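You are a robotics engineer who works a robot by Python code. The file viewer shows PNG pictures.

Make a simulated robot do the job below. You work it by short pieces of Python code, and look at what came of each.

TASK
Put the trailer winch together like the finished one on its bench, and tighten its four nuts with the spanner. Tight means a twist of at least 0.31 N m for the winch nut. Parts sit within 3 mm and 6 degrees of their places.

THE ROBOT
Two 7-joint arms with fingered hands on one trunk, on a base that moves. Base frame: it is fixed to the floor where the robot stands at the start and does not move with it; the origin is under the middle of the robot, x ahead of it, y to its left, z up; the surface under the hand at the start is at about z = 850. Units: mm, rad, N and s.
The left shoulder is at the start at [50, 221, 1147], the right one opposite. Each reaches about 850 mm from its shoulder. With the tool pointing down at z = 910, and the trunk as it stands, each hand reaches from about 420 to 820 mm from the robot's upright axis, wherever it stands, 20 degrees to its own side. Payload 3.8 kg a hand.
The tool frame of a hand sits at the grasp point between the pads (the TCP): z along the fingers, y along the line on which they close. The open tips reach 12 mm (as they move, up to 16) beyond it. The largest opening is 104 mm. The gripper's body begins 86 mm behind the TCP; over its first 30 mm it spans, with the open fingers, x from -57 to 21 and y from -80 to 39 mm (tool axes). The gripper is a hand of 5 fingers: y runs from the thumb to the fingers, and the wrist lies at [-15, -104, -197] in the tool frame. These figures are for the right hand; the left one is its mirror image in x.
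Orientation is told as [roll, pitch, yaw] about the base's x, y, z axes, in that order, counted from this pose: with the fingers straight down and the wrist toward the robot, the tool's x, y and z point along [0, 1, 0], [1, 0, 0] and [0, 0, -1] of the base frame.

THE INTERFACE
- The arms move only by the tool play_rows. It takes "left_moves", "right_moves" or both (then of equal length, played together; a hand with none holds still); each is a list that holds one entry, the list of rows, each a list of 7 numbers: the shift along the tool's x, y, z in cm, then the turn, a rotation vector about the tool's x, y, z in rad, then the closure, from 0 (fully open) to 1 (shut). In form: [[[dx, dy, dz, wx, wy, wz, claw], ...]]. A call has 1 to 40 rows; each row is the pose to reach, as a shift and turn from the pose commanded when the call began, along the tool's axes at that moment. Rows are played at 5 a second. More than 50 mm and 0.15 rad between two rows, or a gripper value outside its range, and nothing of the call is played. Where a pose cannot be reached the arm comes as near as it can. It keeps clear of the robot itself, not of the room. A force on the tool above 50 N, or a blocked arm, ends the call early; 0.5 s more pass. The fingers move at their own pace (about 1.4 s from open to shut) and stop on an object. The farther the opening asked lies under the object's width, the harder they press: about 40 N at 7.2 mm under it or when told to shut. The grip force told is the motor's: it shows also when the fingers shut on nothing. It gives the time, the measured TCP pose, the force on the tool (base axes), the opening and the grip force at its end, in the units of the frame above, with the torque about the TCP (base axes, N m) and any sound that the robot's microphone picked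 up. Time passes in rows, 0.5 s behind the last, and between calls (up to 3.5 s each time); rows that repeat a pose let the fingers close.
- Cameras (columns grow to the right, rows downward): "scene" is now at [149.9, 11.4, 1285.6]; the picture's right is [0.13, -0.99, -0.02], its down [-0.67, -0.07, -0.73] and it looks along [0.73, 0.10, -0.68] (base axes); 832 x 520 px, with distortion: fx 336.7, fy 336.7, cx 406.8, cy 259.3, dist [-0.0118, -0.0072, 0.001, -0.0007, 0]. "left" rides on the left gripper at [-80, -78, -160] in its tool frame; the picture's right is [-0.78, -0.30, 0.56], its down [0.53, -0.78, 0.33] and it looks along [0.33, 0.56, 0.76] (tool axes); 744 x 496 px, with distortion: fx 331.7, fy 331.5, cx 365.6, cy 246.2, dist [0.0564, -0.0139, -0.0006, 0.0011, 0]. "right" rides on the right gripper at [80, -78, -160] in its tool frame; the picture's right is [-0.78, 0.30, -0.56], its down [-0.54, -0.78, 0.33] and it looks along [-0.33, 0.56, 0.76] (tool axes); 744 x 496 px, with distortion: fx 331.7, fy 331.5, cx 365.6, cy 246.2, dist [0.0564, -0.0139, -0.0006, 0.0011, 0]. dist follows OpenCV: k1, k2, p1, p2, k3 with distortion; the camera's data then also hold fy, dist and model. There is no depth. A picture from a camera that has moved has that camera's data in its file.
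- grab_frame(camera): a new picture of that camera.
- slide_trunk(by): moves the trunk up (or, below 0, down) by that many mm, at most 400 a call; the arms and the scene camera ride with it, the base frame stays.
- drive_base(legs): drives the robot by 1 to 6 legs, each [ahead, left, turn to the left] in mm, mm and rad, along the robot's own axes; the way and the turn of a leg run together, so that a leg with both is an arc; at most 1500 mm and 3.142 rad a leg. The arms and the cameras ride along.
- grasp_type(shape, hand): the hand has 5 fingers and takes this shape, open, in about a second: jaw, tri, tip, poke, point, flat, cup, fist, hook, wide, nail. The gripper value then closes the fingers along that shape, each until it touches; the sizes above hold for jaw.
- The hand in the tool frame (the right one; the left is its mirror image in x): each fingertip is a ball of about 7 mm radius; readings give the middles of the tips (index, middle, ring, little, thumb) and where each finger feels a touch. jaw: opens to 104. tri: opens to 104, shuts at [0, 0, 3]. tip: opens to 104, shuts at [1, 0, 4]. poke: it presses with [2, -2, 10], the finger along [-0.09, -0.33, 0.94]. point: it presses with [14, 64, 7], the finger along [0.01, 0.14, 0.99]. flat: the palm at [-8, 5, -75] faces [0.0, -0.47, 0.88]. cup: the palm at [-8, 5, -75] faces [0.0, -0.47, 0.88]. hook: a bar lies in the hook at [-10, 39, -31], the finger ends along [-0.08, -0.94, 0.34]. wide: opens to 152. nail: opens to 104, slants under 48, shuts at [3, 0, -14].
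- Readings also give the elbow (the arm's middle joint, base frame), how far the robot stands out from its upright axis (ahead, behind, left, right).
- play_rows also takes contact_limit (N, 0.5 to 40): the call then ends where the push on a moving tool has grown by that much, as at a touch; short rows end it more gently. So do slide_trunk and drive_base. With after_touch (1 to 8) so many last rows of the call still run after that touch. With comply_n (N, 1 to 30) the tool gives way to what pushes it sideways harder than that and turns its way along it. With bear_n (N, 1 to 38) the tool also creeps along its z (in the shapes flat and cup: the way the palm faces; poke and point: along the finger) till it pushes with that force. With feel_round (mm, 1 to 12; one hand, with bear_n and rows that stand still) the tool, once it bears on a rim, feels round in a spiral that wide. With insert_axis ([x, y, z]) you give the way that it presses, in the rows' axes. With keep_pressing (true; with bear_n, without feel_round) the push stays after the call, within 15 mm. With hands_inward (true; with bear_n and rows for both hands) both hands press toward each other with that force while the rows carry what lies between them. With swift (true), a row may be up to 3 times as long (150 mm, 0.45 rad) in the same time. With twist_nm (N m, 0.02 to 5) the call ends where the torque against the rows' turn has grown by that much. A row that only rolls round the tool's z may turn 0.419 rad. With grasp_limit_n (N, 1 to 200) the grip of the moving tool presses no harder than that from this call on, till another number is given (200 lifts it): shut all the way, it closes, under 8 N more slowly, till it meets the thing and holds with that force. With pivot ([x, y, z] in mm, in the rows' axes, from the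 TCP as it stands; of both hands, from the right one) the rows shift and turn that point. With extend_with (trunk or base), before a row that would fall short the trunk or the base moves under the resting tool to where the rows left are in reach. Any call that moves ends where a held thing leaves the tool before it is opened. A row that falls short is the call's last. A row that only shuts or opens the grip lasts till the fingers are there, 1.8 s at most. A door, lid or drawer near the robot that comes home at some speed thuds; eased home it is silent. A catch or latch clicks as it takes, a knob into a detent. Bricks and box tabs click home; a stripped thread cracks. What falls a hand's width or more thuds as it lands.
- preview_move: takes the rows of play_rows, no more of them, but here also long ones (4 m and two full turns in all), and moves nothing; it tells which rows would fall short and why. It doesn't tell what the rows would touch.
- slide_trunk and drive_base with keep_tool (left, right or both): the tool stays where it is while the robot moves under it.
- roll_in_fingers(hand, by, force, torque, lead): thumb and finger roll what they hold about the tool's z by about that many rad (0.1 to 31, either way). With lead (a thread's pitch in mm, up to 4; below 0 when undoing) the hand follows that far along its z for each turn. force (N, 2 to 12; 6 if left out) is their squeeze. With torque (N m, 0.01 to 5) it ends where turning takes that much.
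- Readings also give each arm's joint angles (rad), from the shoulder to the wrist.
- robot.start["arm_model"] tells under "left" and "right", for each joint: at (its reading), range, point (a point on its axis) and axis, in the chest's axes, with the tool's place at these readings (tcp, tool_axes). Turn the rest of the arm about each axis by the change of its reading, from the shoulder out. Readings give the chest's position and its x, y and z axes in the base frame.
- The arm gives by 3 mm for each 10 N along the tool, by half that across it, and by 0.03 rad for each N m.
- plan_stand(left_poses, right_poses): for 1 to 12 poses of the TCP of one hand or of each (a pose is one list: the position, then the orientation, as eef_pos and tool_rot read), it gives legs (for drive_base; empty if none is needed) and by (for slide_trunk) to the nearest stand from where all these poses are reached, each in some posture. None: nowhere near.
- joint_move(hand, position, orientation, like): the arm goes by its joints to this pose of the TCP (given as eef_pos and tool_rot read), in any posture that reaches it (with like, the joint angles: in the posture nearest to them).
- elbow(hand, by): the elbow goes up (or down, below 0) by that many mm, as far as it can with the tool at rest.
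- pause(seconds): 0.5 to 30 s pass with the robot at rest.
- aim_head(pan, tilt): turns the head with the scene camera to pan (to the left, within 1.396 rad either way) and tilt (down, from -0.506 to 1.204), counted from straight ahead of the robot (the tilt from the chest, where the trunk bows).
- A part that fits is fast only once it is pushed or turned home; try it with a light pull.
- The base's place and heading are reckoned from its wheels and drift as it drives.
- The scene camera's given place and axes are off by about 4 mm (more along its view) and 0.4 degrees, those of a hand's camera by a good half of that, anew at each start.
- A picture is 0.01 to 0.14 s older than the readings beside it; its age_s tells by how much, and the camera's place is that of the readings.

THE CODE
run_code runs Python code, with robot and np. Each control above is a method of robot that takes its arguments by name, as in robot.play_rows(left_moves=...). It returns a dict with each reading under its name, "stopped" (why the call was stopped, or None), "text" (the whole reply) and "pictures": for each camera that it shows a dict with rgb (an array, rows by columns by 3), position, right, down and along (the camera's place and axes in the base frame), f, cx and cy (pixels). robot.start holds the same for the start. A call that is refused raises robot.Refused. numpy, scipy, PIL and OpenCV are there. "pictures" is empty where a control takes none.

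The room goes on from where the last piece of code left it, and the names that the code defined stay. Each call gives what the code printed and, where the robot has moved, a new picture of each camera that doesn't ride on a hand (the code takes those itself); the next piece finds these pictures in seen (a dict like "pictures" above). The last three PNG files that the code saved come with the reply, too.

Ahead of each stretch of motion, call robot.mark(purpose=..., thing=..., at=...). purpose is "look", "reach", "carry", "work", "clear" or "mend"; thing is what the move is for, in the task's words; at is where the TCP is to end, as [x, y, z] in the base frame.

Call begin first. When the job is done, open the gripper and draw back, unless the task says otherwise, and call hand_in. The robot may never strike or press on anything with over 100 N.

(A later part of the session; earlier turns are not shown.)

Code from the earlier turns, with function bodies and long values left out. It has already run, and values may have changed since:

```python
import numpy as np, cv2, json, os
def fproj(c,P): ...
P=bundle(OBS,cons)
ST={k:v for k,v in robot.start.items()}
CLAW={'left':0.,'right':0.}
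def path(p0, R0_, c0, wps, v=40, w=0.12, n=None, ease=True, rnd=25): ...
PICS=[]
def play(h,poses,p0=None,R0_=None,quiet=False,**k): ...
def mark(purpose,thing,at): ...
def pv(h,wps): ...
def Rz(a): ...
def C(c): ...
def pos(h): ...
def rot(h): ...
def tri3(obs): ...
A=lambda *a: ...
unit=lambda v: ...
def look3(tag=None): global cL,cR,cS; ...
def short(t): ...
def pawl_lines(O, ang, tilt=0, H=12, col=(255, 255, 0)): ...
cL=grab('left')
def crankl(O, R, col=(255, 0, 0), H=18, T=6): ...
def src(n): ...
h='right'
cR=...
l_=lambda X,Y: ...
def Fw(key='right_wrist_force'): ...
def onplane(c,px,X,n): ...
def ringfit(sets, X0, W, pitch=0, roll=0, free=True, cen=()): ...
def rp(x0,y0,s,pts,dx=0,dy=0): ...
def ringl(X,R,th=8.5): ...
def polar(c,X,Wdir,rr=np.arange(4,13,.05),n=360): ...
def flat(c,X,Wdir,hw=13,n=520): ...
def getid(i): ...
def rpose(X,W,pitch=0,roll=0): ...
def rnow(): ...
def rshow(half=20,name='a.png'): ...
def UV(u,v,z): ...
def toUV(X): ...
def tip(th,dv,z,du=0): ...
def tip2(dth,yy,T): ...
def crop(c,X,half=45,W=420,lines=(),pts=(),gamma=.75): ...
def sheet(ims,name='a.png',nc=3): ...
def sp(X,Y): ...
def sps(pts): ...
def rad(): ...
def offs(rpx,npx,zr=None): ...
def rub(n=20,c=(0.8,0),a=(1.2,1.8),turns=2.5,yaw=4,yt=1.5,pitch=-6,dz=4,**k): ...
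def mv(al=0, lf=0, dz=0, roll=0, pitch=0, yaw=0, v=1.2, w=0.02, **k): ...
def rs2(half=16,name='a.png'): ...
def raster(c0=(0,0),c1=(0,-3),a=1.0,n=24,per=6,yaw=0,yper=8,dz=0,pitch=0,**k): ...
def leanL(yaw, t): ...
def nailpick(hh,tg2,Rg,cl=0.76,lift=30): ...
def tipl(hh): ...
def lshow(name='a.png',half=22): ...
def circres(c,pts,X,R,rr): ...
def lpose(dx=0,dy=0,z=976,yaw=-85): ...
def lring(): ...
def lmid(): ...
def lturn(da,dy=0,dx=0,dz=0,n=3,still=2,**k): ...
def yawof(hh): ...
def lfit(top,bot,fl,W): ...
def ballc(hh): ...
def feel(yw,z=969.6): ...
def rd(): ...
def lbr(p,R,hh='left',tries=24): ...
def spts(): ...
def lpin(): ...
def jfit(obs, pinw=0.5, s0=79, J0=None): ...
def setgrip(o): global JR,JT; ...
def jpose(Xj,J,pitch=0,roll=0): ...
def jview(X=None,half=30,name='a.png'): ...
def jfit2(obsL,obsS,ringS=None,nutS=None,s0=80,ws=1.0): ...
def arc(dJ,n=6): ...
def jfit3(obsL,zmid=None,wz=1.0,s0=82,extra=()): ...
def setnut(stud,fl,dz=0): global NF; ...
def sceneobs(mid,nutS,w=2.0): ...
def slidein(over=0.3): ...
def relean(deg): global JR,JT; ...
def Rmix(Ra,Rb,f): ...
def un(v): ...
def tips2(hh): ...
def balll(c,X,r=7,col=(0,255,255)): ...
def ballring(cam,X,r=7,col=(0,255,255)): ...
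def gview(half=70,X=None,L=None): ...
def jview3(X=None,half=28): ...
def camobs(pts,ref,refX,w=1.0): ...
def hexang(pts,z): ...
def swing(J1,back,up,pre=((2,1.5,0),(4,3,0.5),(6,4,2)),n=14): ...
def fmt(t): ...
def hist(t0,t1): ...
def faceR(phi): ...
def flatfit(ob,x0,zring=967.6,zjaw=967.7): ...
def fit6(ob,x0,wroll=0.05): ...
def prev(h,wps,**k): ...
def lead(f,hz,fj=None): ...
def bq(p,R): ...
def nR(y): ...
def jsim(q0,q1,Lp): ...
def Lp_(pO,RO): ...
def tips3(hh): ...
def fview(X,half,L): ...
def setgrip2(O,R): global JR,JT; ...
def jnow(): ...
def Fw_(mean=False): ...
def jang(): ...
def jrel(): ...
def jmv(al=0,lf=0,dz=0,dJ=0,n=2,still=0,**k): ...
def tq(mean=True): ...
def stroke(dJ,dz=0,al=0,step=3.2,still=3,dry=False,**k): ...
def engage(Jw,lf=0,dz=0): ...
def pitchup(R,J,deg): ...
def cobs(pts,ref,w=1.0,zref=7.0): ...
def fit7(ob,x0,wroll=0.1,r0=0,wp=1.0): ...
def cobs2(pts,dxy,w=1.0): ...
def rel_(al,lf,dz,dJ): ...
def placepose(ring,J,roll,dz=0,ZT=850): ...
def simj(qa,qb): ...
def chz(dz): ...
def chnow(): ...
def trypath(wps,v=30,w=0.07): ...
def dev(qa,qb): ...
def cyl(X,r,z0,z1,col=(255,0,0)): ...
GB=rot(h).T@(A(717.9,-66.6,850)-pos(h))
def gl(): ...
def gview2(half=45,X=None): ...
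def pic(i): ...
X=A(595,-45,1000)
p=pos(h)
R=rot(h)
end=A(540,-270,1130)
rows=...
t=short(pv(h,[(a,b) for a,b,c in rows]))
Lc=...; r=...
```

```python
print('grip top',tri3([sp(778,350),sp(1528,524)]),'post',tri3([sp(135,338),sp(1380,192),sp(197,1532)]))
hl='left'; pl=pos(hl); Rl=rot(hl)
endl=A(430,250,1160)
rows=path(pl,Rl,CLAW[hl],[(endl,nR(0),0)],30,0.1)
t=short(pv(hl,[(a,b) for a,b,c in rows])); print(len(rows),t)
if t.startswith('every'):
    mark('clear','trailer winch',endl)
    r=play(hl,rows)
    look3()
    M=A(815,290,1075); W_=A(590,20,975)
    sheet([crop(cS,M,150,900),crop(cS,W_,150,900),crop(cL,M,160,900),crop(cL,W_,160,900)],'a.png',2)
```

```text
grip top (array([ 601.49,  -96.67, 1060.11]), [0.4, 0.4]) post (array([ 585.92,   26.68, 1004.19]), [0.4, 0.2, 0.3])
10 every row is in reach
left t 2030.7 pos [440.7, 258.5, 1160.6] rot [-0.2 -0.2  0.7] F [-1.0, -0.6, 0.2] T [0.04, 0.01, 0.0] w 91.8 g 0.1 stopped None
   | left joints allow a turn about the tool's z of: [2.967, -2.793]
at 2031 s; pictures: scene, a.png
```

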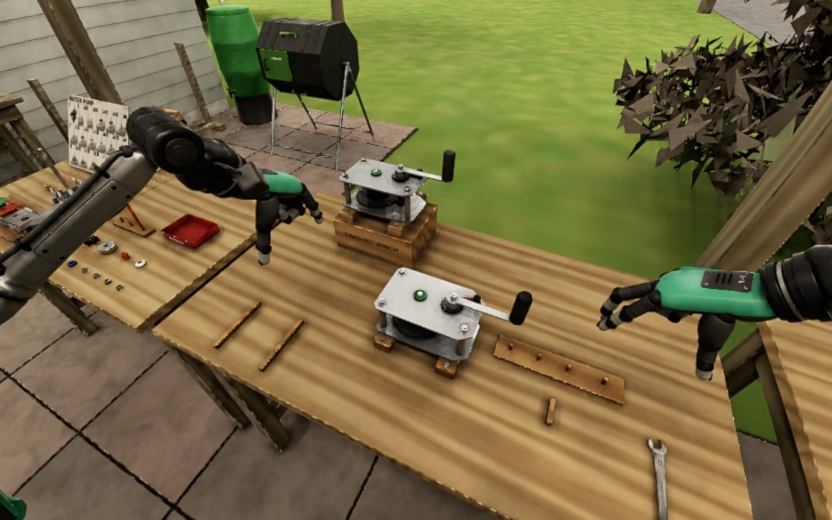

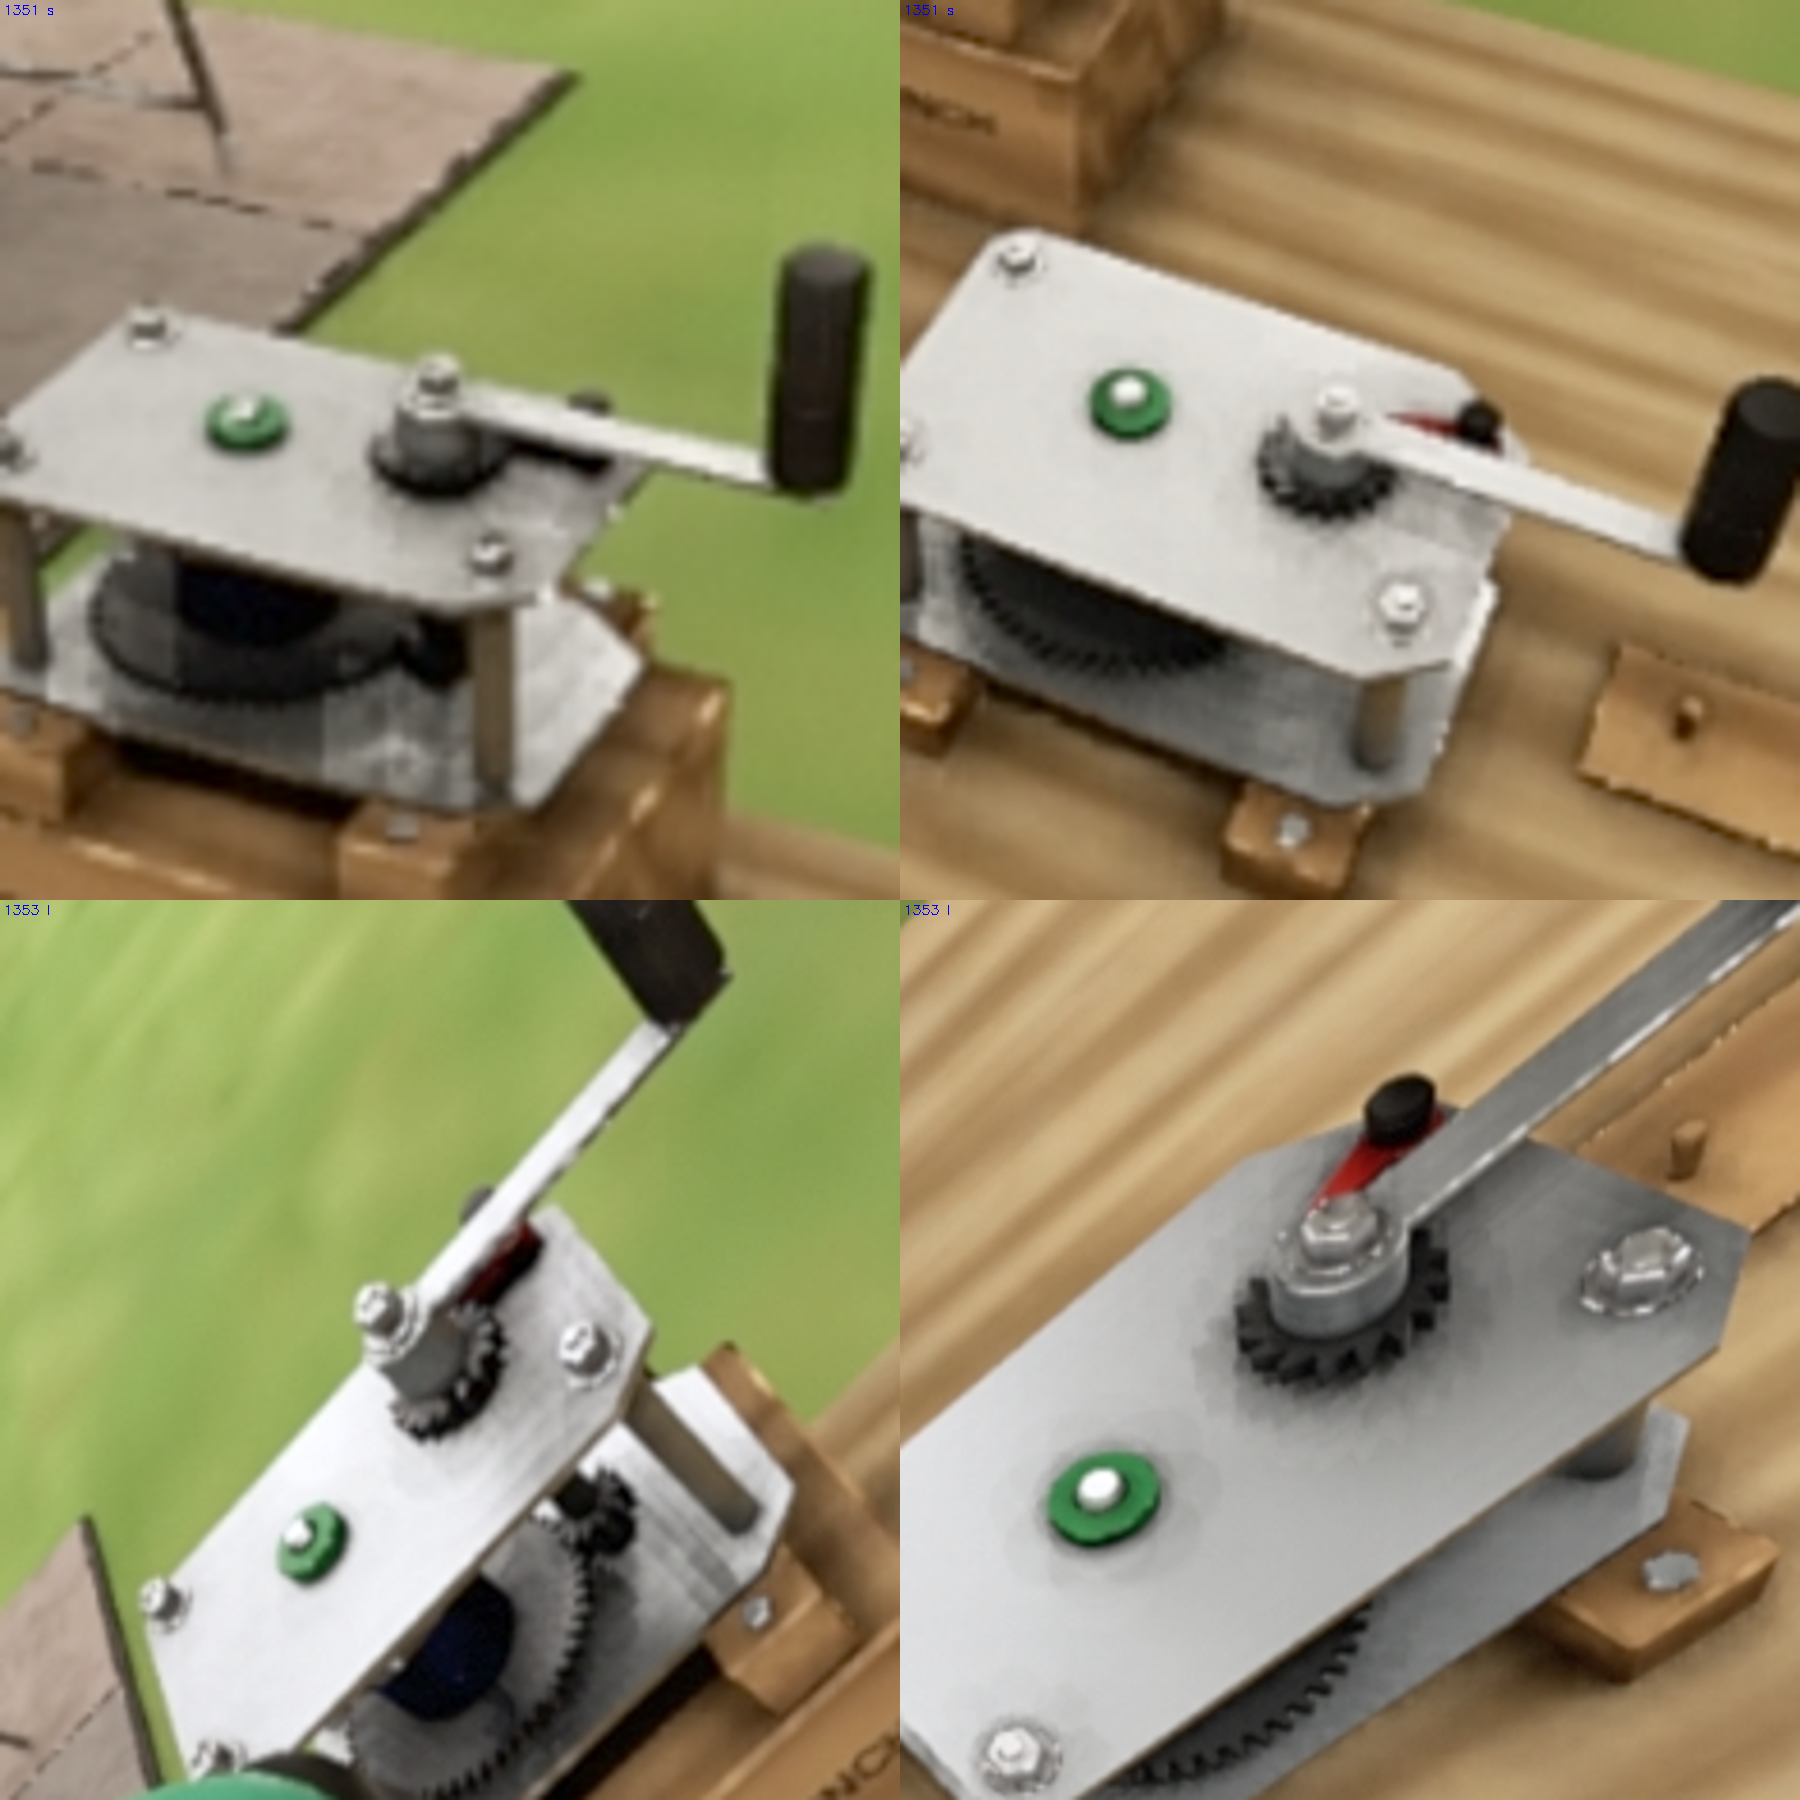

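```python
Xm=P['m_pawlcap']; print(Xm, UV(29,-113,975))
cand=[]
for c in PICS:
    try:
        cc=C(c); d=Xm-cc['position']; z=d@cc['along']
        if z<50: continue
        px=fproj(cc,Xm)[0]; H_,W2=c['rgb'].shape[:2]
        if 25<px[0]<W2-25 and 25<px[1]<H_-25:
            x,y=int(px[0]),int(px[1]); hh=int(30*335/np.linalg.norm(d))+2
            im=c['rgb'][max(0,y-hh):y+hh,max(0,x-hh):x+hh].astype(float)
            red=((im[...,0]>1.9*im[...,1])&(im[...,0]>1.9*im[...,2])&(im[...,0]>50)).sum()
            cand.append((red,c['id'],round(np.linalg.norm(d))))
    except Exception as e: pass
cand.sort(reverse=True); print(cand[:16])
ids=[]; 
for red,i,d in cand:
    if all(np.linalg.norm(C(pic(i))['position']-C(pic(j))['position'])>40 for j in ids): ids.append(i)
    if len(ids)==6: break
sheet([crop(pic(i),Xm+A(-8,15,-12),50,600) for i in ids],'a.png',3)
```

```text
[ 846.  262. 1083.] [620.03 -10.97 975.  ]
[(np.int64(267), 622, 321), (np.int64(248), 1019, 341), (np.int64(248), 1016, 341), (np.int64(214), 1013, 344), (np.int64(206), 1010, 344), (np.int64(196), 1007, 338), (np.int64(154), 1004, 336), (np.int64(148), 1031, 350), (np.int64(144), 1025, 350), (np.int64(142), 998, 380), (np.int64(139), 1028, 350), (np.int64(133), 1022, 350), (np.int64(132), 549, 359), (np.int64(131), 474, 455), (np.int64(130), 11, 369), (np.int64(129), 543, 359)]
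at 2031 s; pictures: a.png
```

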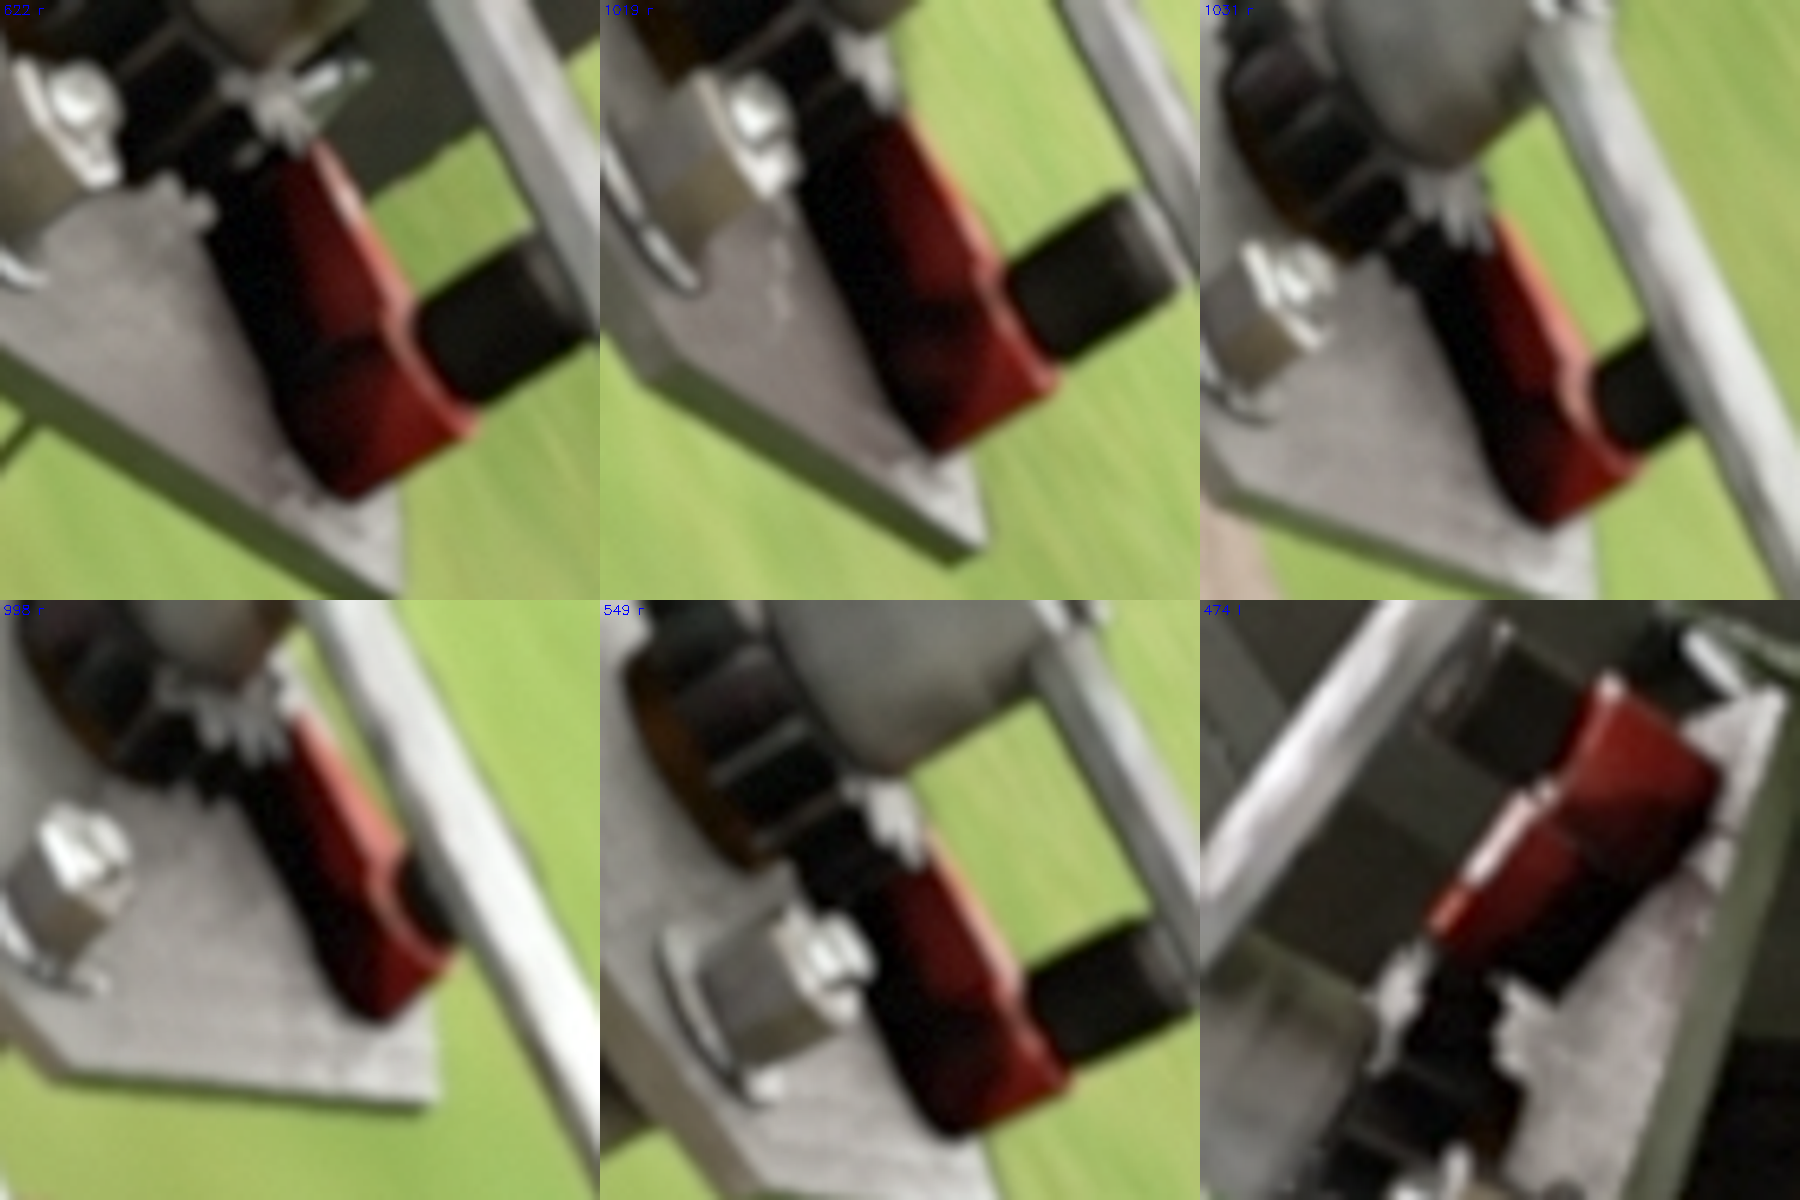

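```python
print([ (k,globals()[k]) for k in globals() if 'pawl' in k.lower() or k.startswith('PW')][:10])
c2=[]
for red,i,d in cand:
    cc=C(pic(i)); v=unit(cc['position']-Xm); 
    if red>8: c2.append((round(np.degrees(np.arcsin(v[2]))),round(np.degrees(np.arctan2(v[1],v[0]))),i,d,int(red)))
c2.sort(reverse=True); 
ids=[]
for el,az,i,d,red in c2:
    if all(np.linalg.norm(C(pic(i))['position']-C(pic(j))['position'])>60 for j in ids): ids.append(i); print(el,az,i,d,red)
    if len(ids)==9: break
sheet([crop(pic(i),Xm+A(-8,15,-12),50,600) for i in ids],'a.png',3)
```

```text
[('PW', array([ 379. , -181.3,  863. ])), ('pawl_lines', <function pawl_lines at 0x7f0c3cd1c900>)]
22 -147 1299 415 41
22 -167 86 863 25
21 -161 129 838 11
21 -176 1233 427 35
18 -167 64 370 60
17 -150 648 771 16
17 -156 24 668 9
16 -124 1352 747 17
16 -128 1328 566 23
at 2031 s; pictures: a.png
```

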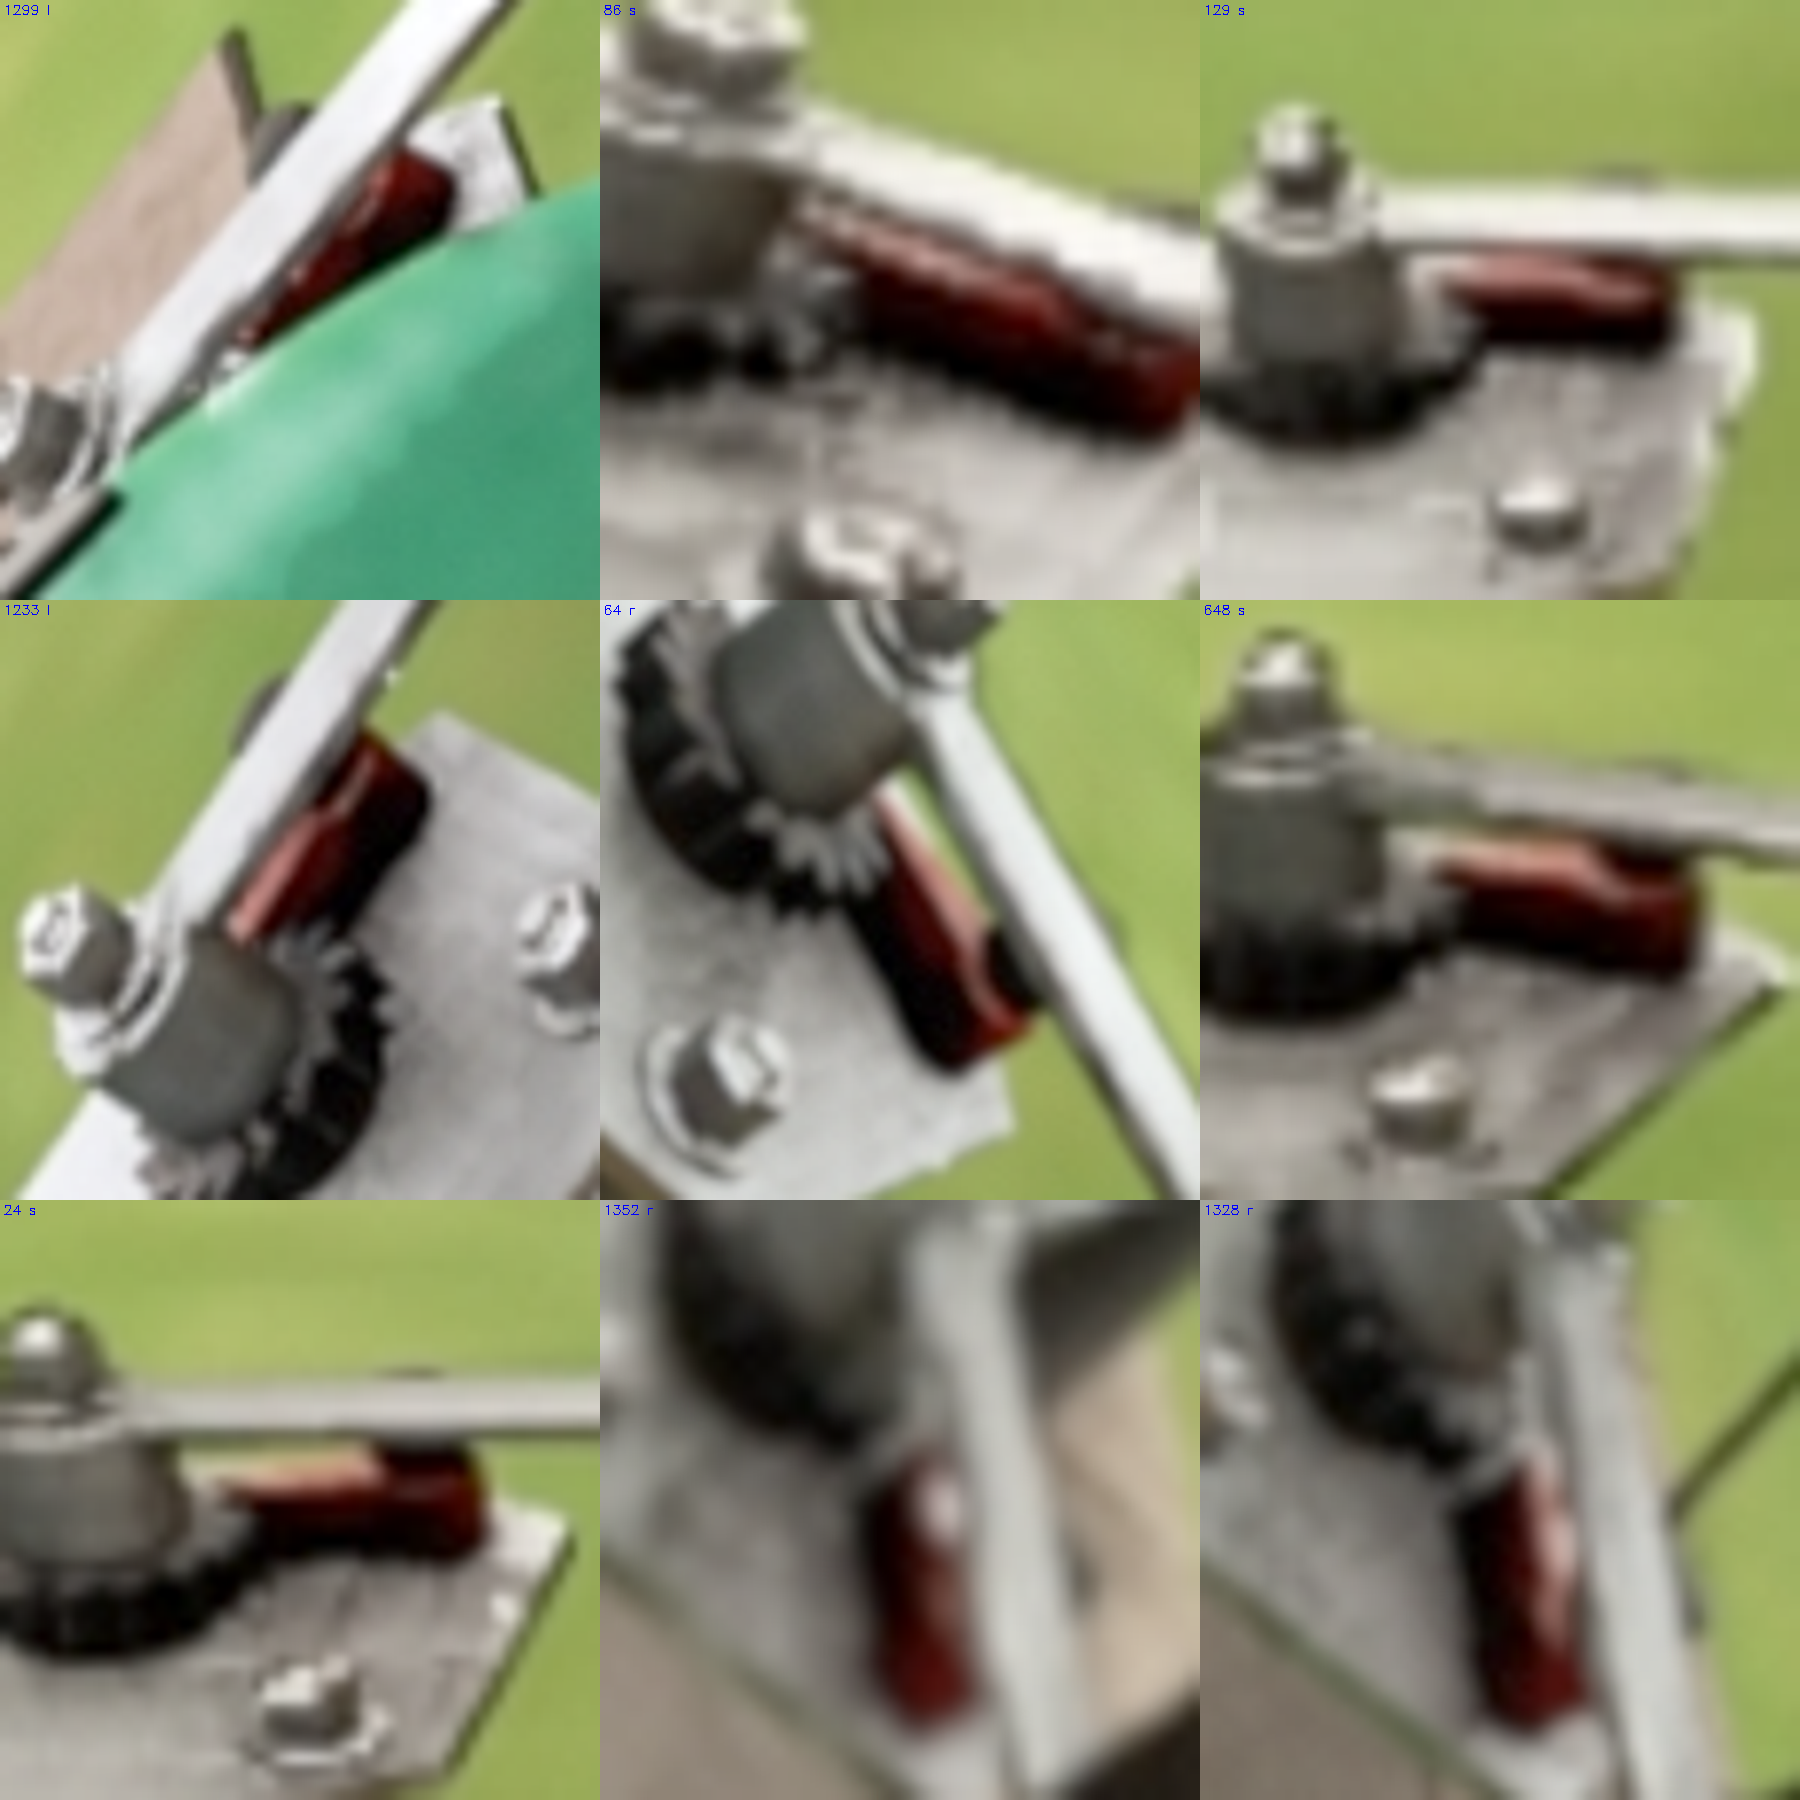

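```python
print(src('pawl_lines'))
sheet([crop(pic(1299),UV(27,-100,975),30,900),crop(pic(1322),UV(27,-100,975),30,900),crop(pic(1350),UV(27,-100,975),30,900),crop(pic(1328),UV(27,-100,975),30,900)],'a.png',2)
```

```text
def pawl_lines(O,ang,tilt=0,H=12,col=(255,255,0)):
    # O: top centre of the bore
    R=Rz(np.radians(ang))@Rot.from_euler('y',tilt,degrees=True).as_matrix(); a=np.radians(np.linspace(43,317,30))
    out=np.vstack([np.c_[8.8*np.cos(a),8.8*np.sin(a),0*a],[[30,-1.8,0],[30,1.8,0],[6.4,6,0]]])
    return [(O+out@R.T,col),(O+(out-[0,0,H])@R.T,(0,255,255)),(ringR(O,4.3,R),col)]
at 2031 s; pictures: a.png
```

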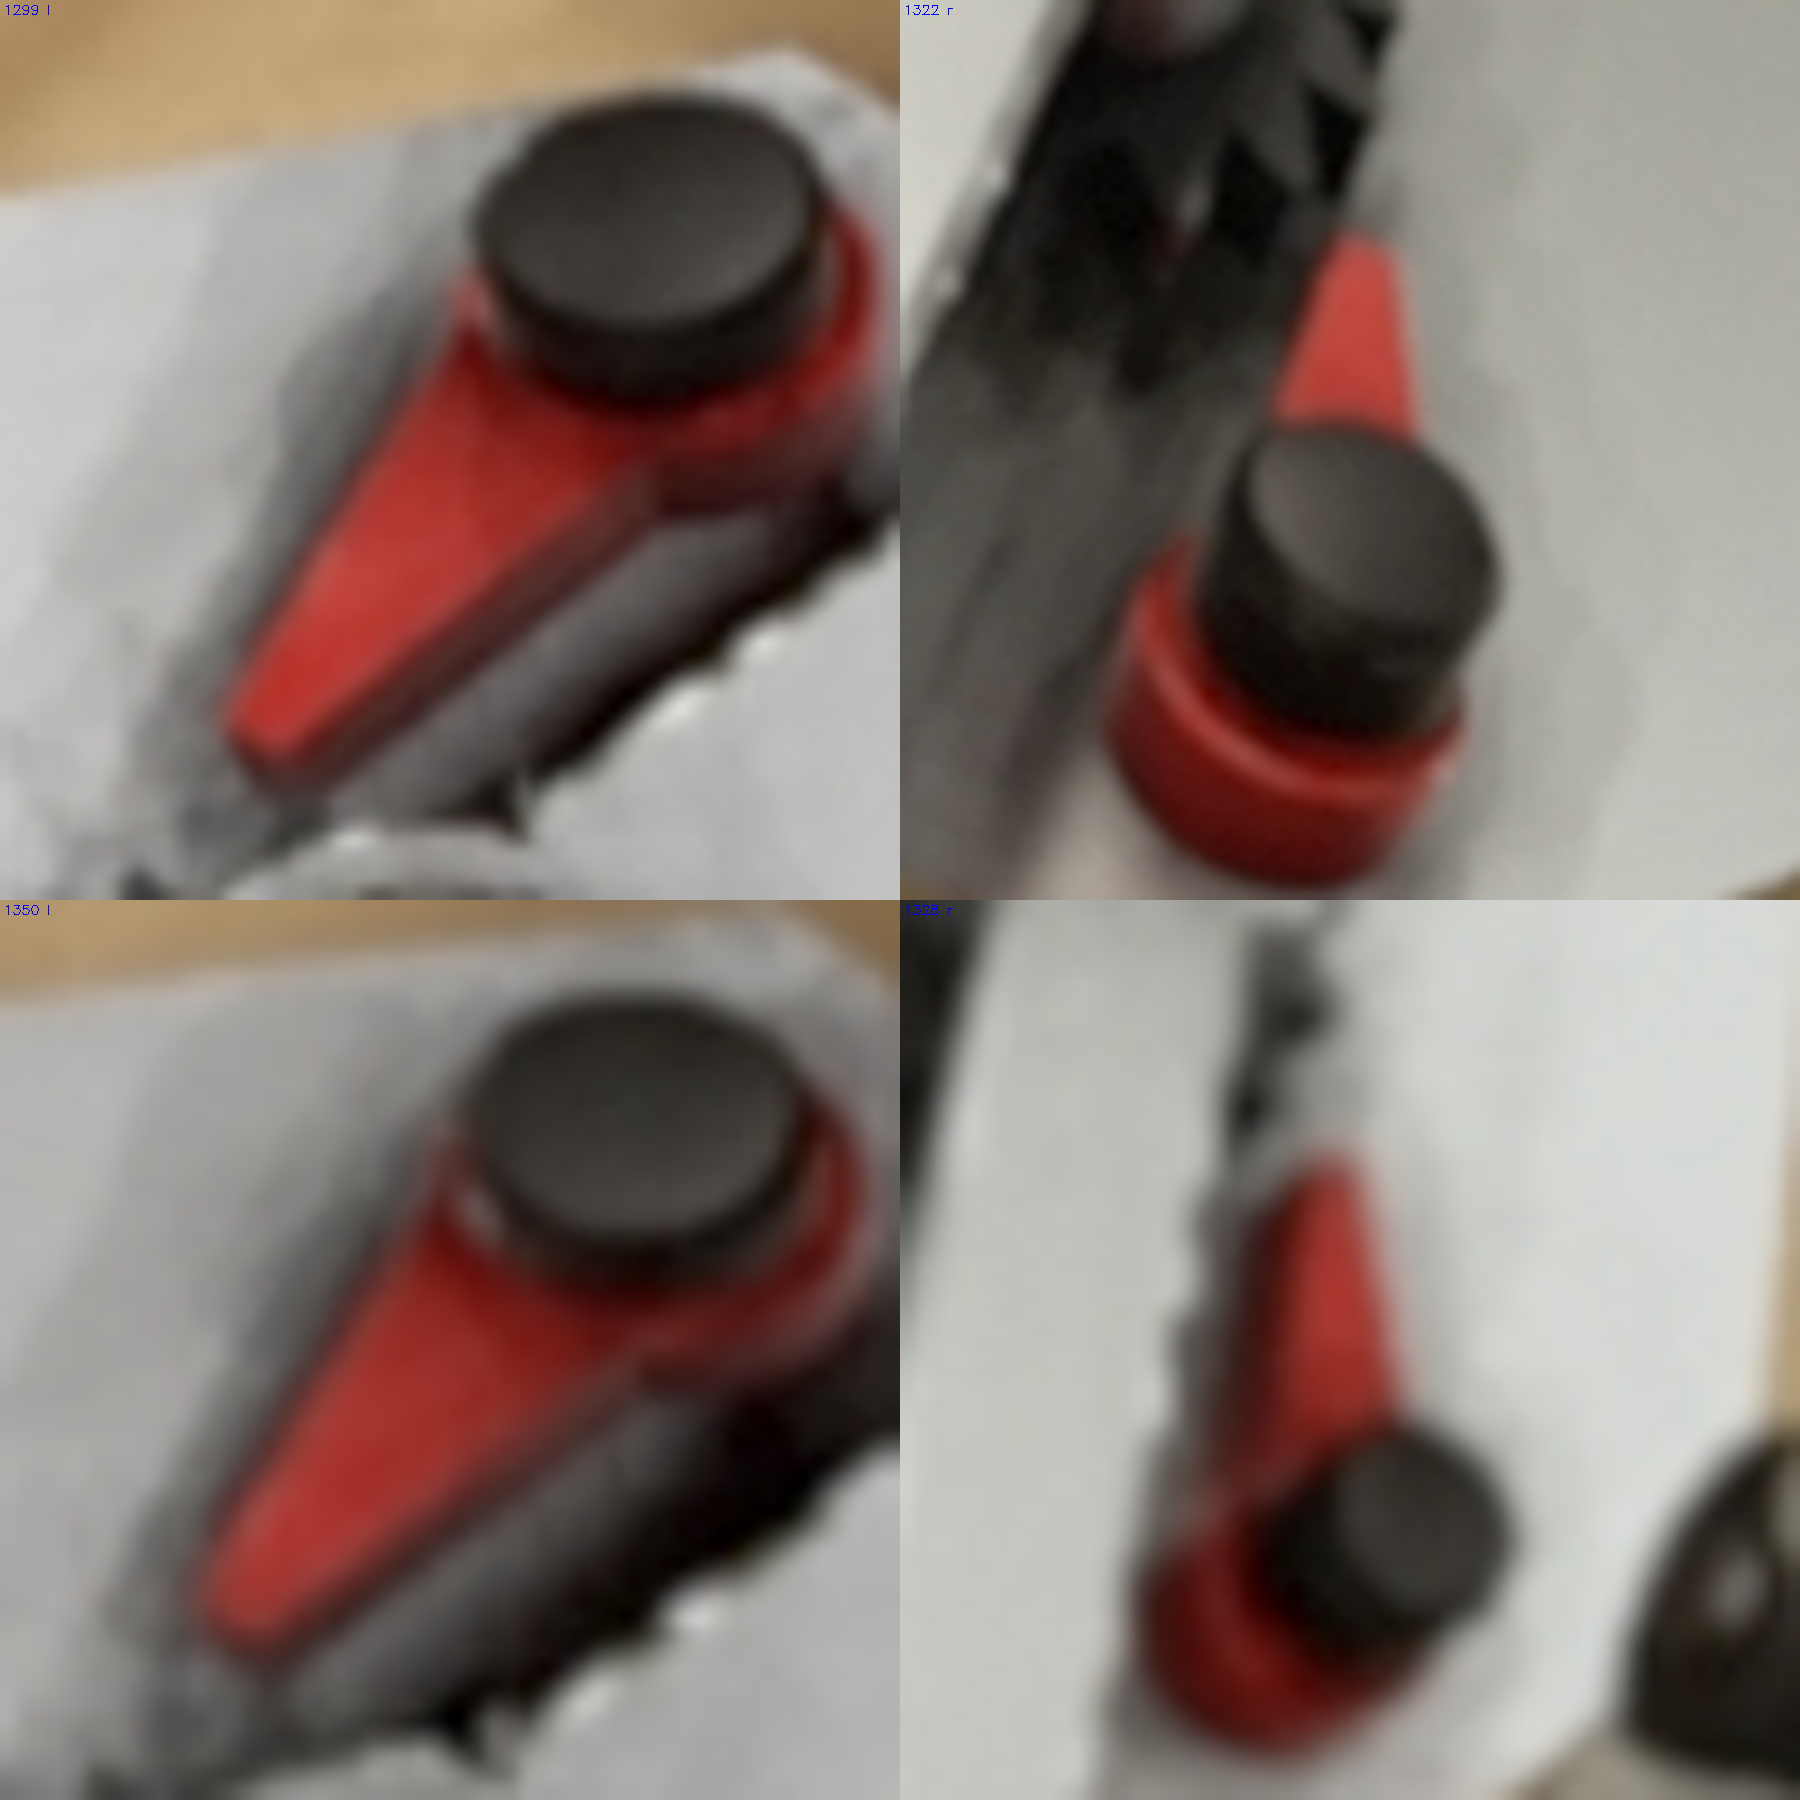

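```python
tip,e1=tri3([sp(255,742),sp(1362,240),sp(232,1620),sp(1335,1160)]); cap,e2=tri3([sp(645,212),sp(1368,530),sp(635,1115),sp(1422,1520)])
print(tip,e1,cap,e2); ang=np.degrees(np.arctan2(*(tip-cap)[1::-1])); print('ang',ang,'len',np.linalg.norm((tip-cap)[:2]),'tip-post',np.linalg.norm((tip-P['pin_top'])[:2]))
print({k:P[k].round(1) for k in P if k.startswith('m_')})
d_=P['m_nutpin']-P['m_axle']; print('model axis',np.degrees(np.arctan2(d_[1],d_[0])))
off=P['m_nutpin']-P['pin_top']; Om=A(cap[0],cap[1],tip[2])+off; print(Om)
ids=[1233,64,1328,648,86,1019]
sheet([crop(pic(i),Om+A(-5,15,-5),38,600,pawl_lines(Om,ang)[:1]) for i in ids]+[crop(pic(i),Om+A(-5,15,-5),38,600) for i in ids[:3]],'a.png',3)
```

```text
[611.39  17.87 972.43] [0.5, 1.1, 0.7, 1.3] [619.72 -11.06 983.57] [0.2, 0.7, 0.5, 0.7]
ang 106.05815232615474 len 30.101738667617397 tip-post 26.9656757570303
{'m_nutpin': array([ 812.2,  297.4, 1105.7]), 'm_nutFR': array([ 776.1,  253.9, 1073.8]), 'm_griptop': array([ 827.3,  174.2, 1163.5]), 'm_boltFR': array([736.6, 263.7, 985.1]), 'm_boltFL': array([720. , 408.3, 984.2]), 'm_axle': array([ 803.3,  368.4, 1073.8]), 'm_nutFL': array([ 747.8,  426.5, 1074.1]), 'm_nutBL': array([ 842. ,  437.9, 1073.9]), 'm_pawlcap': array([ 846.,  262., 1083.])}
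model axis -82.84251468137194
[ 845.88  259.26 1071.88]
at 2031 s; pictures: a.png
```

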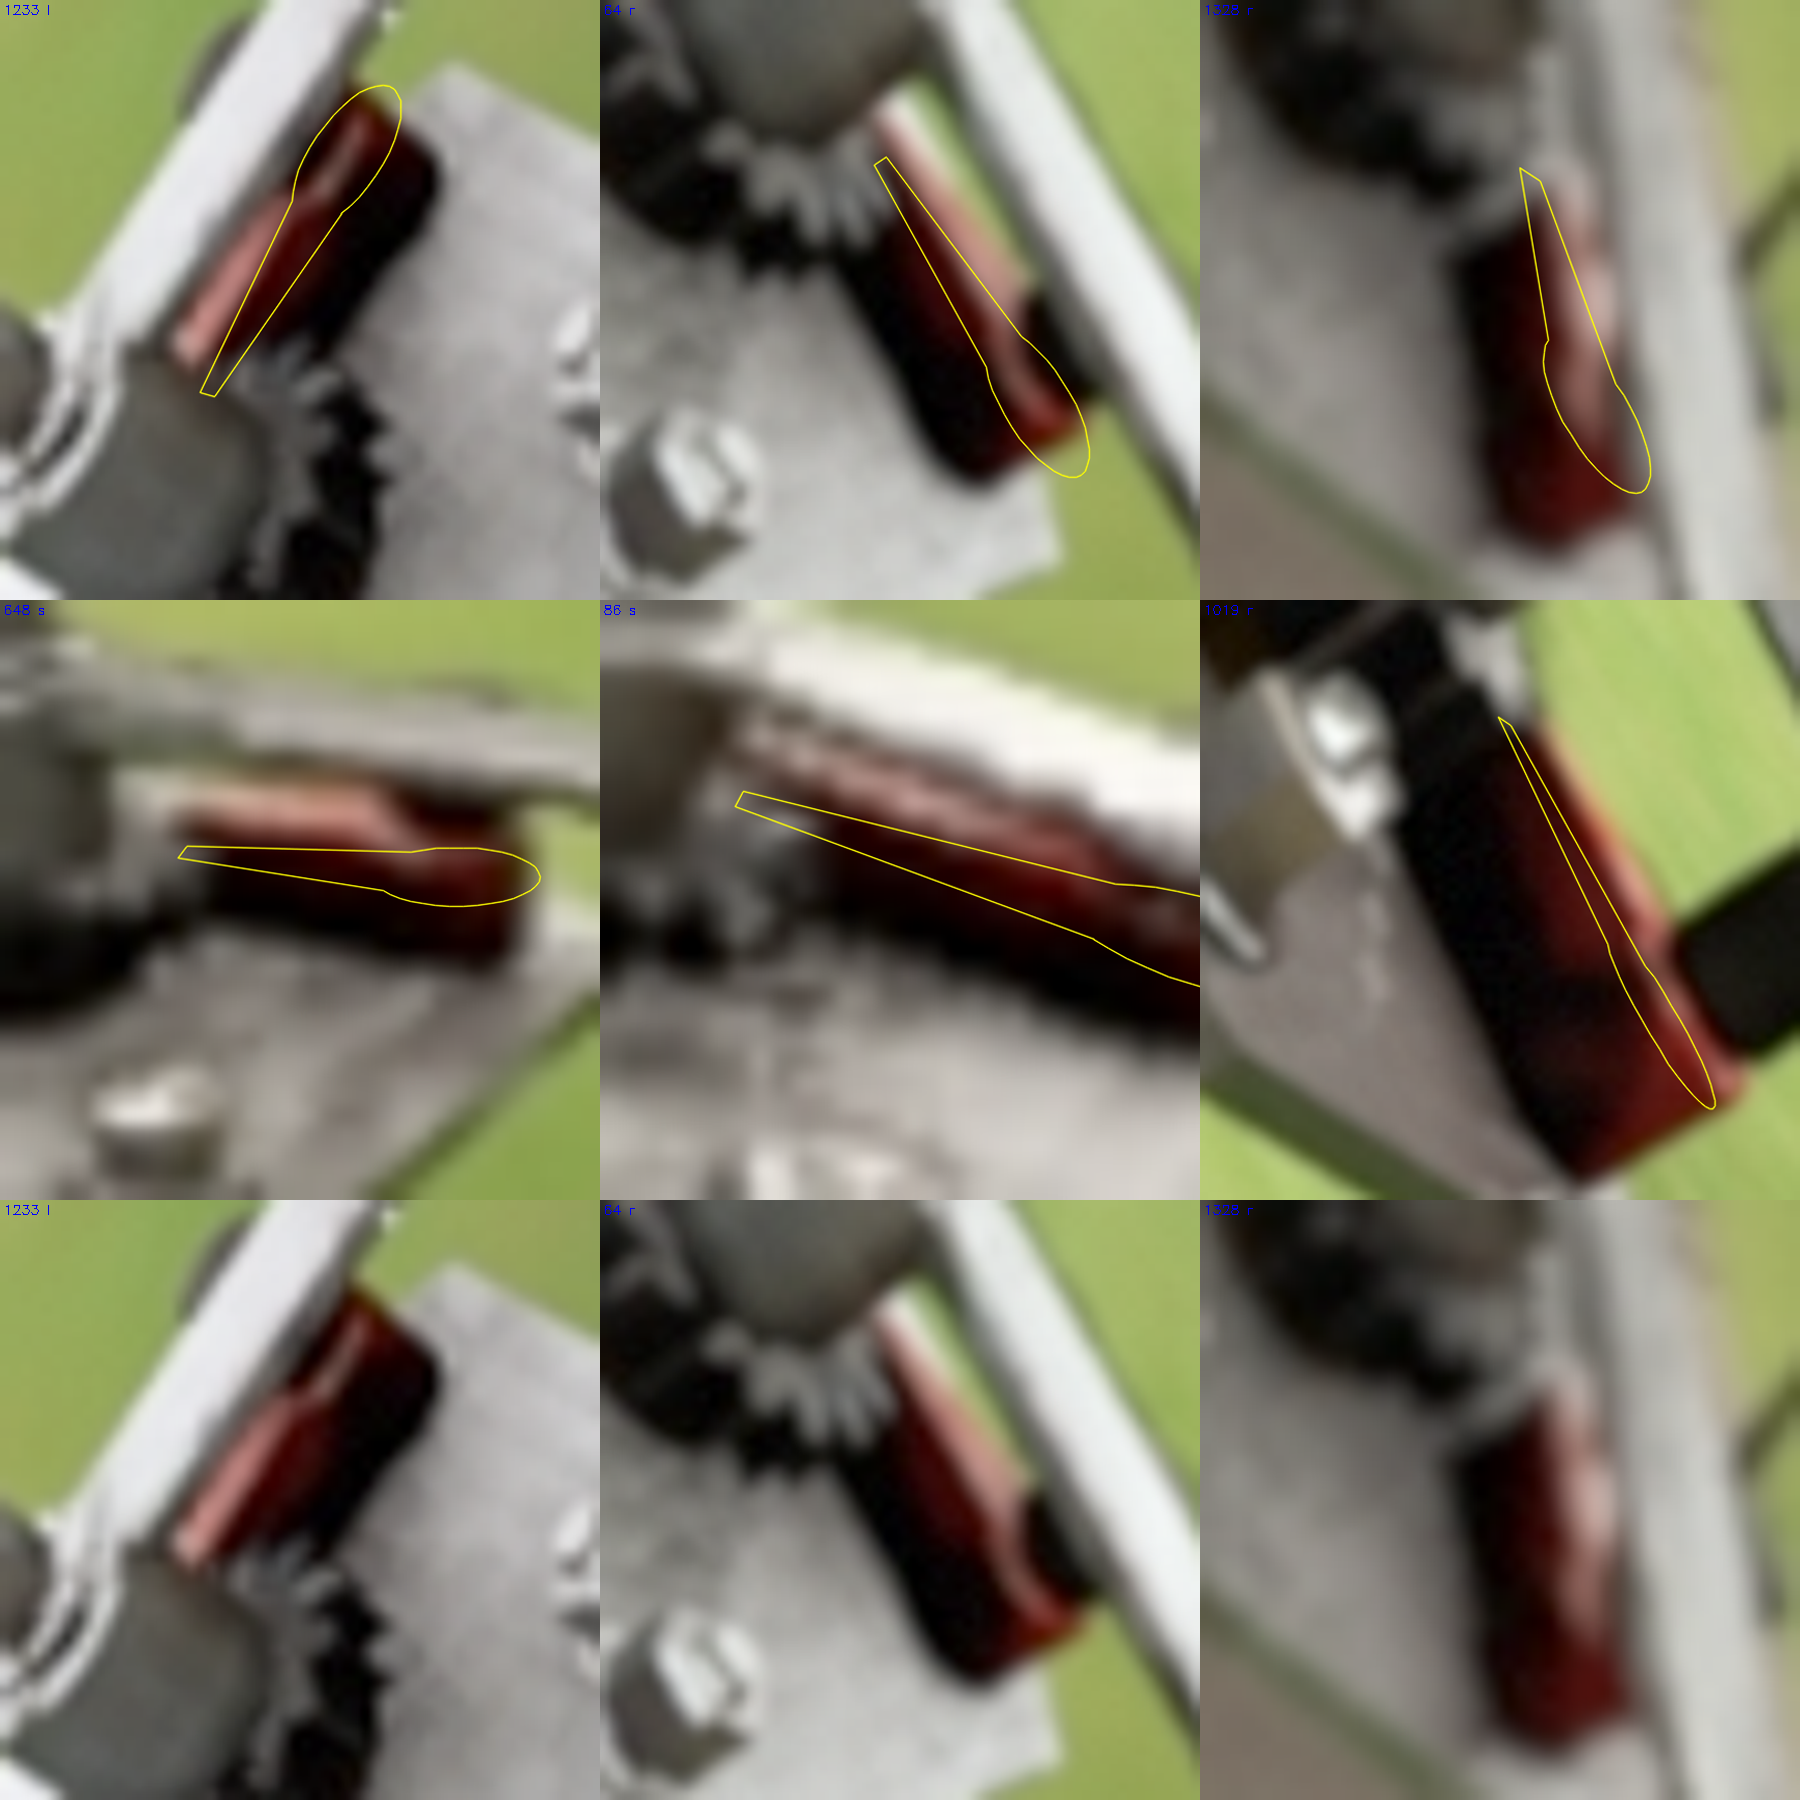

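```python
best=None
for T_ in [A(735,310,1300),A(715,305,1300),A(700,300,1290),A(680,300,1290)]:
    rows=path(pos(hl),rot(hl),0,[(T_,nR(0),0)],36,0.1); t=short(pv(hl,[(a,b) for a,b,c in rows])); print(T_,t[:120])
    if t.startswith('every'): best=rows; break
if best:
    mark('look','finished winch',best[-1][0])
    r=play(hl,best)
    look3(); cM=cL
    sheet([crop(cL,Om+A(-12,15,0),45,900),crop(cL,Om+A(-12,15,0),45,900,pawl_lines(Om,ang)[:1]),crop(cL,A(815,290,1075),150,900),crop(cL,A(590,20,975),150,900)],'a.png',2)
```

```text
[ 735.  310. 1300.] left : row 9, 10, 11, 12 (row 9: the arm is stretched; short by 24.0 mm and 0.0 rad; no clear posture reaches the last p
[ 715.  305. 1300.] left : row 9, 10, 11 (row 9: the arm is stretched; short by 35.0 mm and 0.0 rad; no clear posture reaches the last pose 
[ 700.  300. 1290.] left : row 9, 10, 11 (row 9: the arm is stretched; short by 20.0 mm and 0.0 rad; no clear posture reaches the last pose 
[ 680.  300. 1290.] left : row 9, 10 (row 9: the arm is stretched; short by 20.0 mm and 0.0 rad; no clear posture reaches the last pose from
at 2033 s; pictures: scene
```

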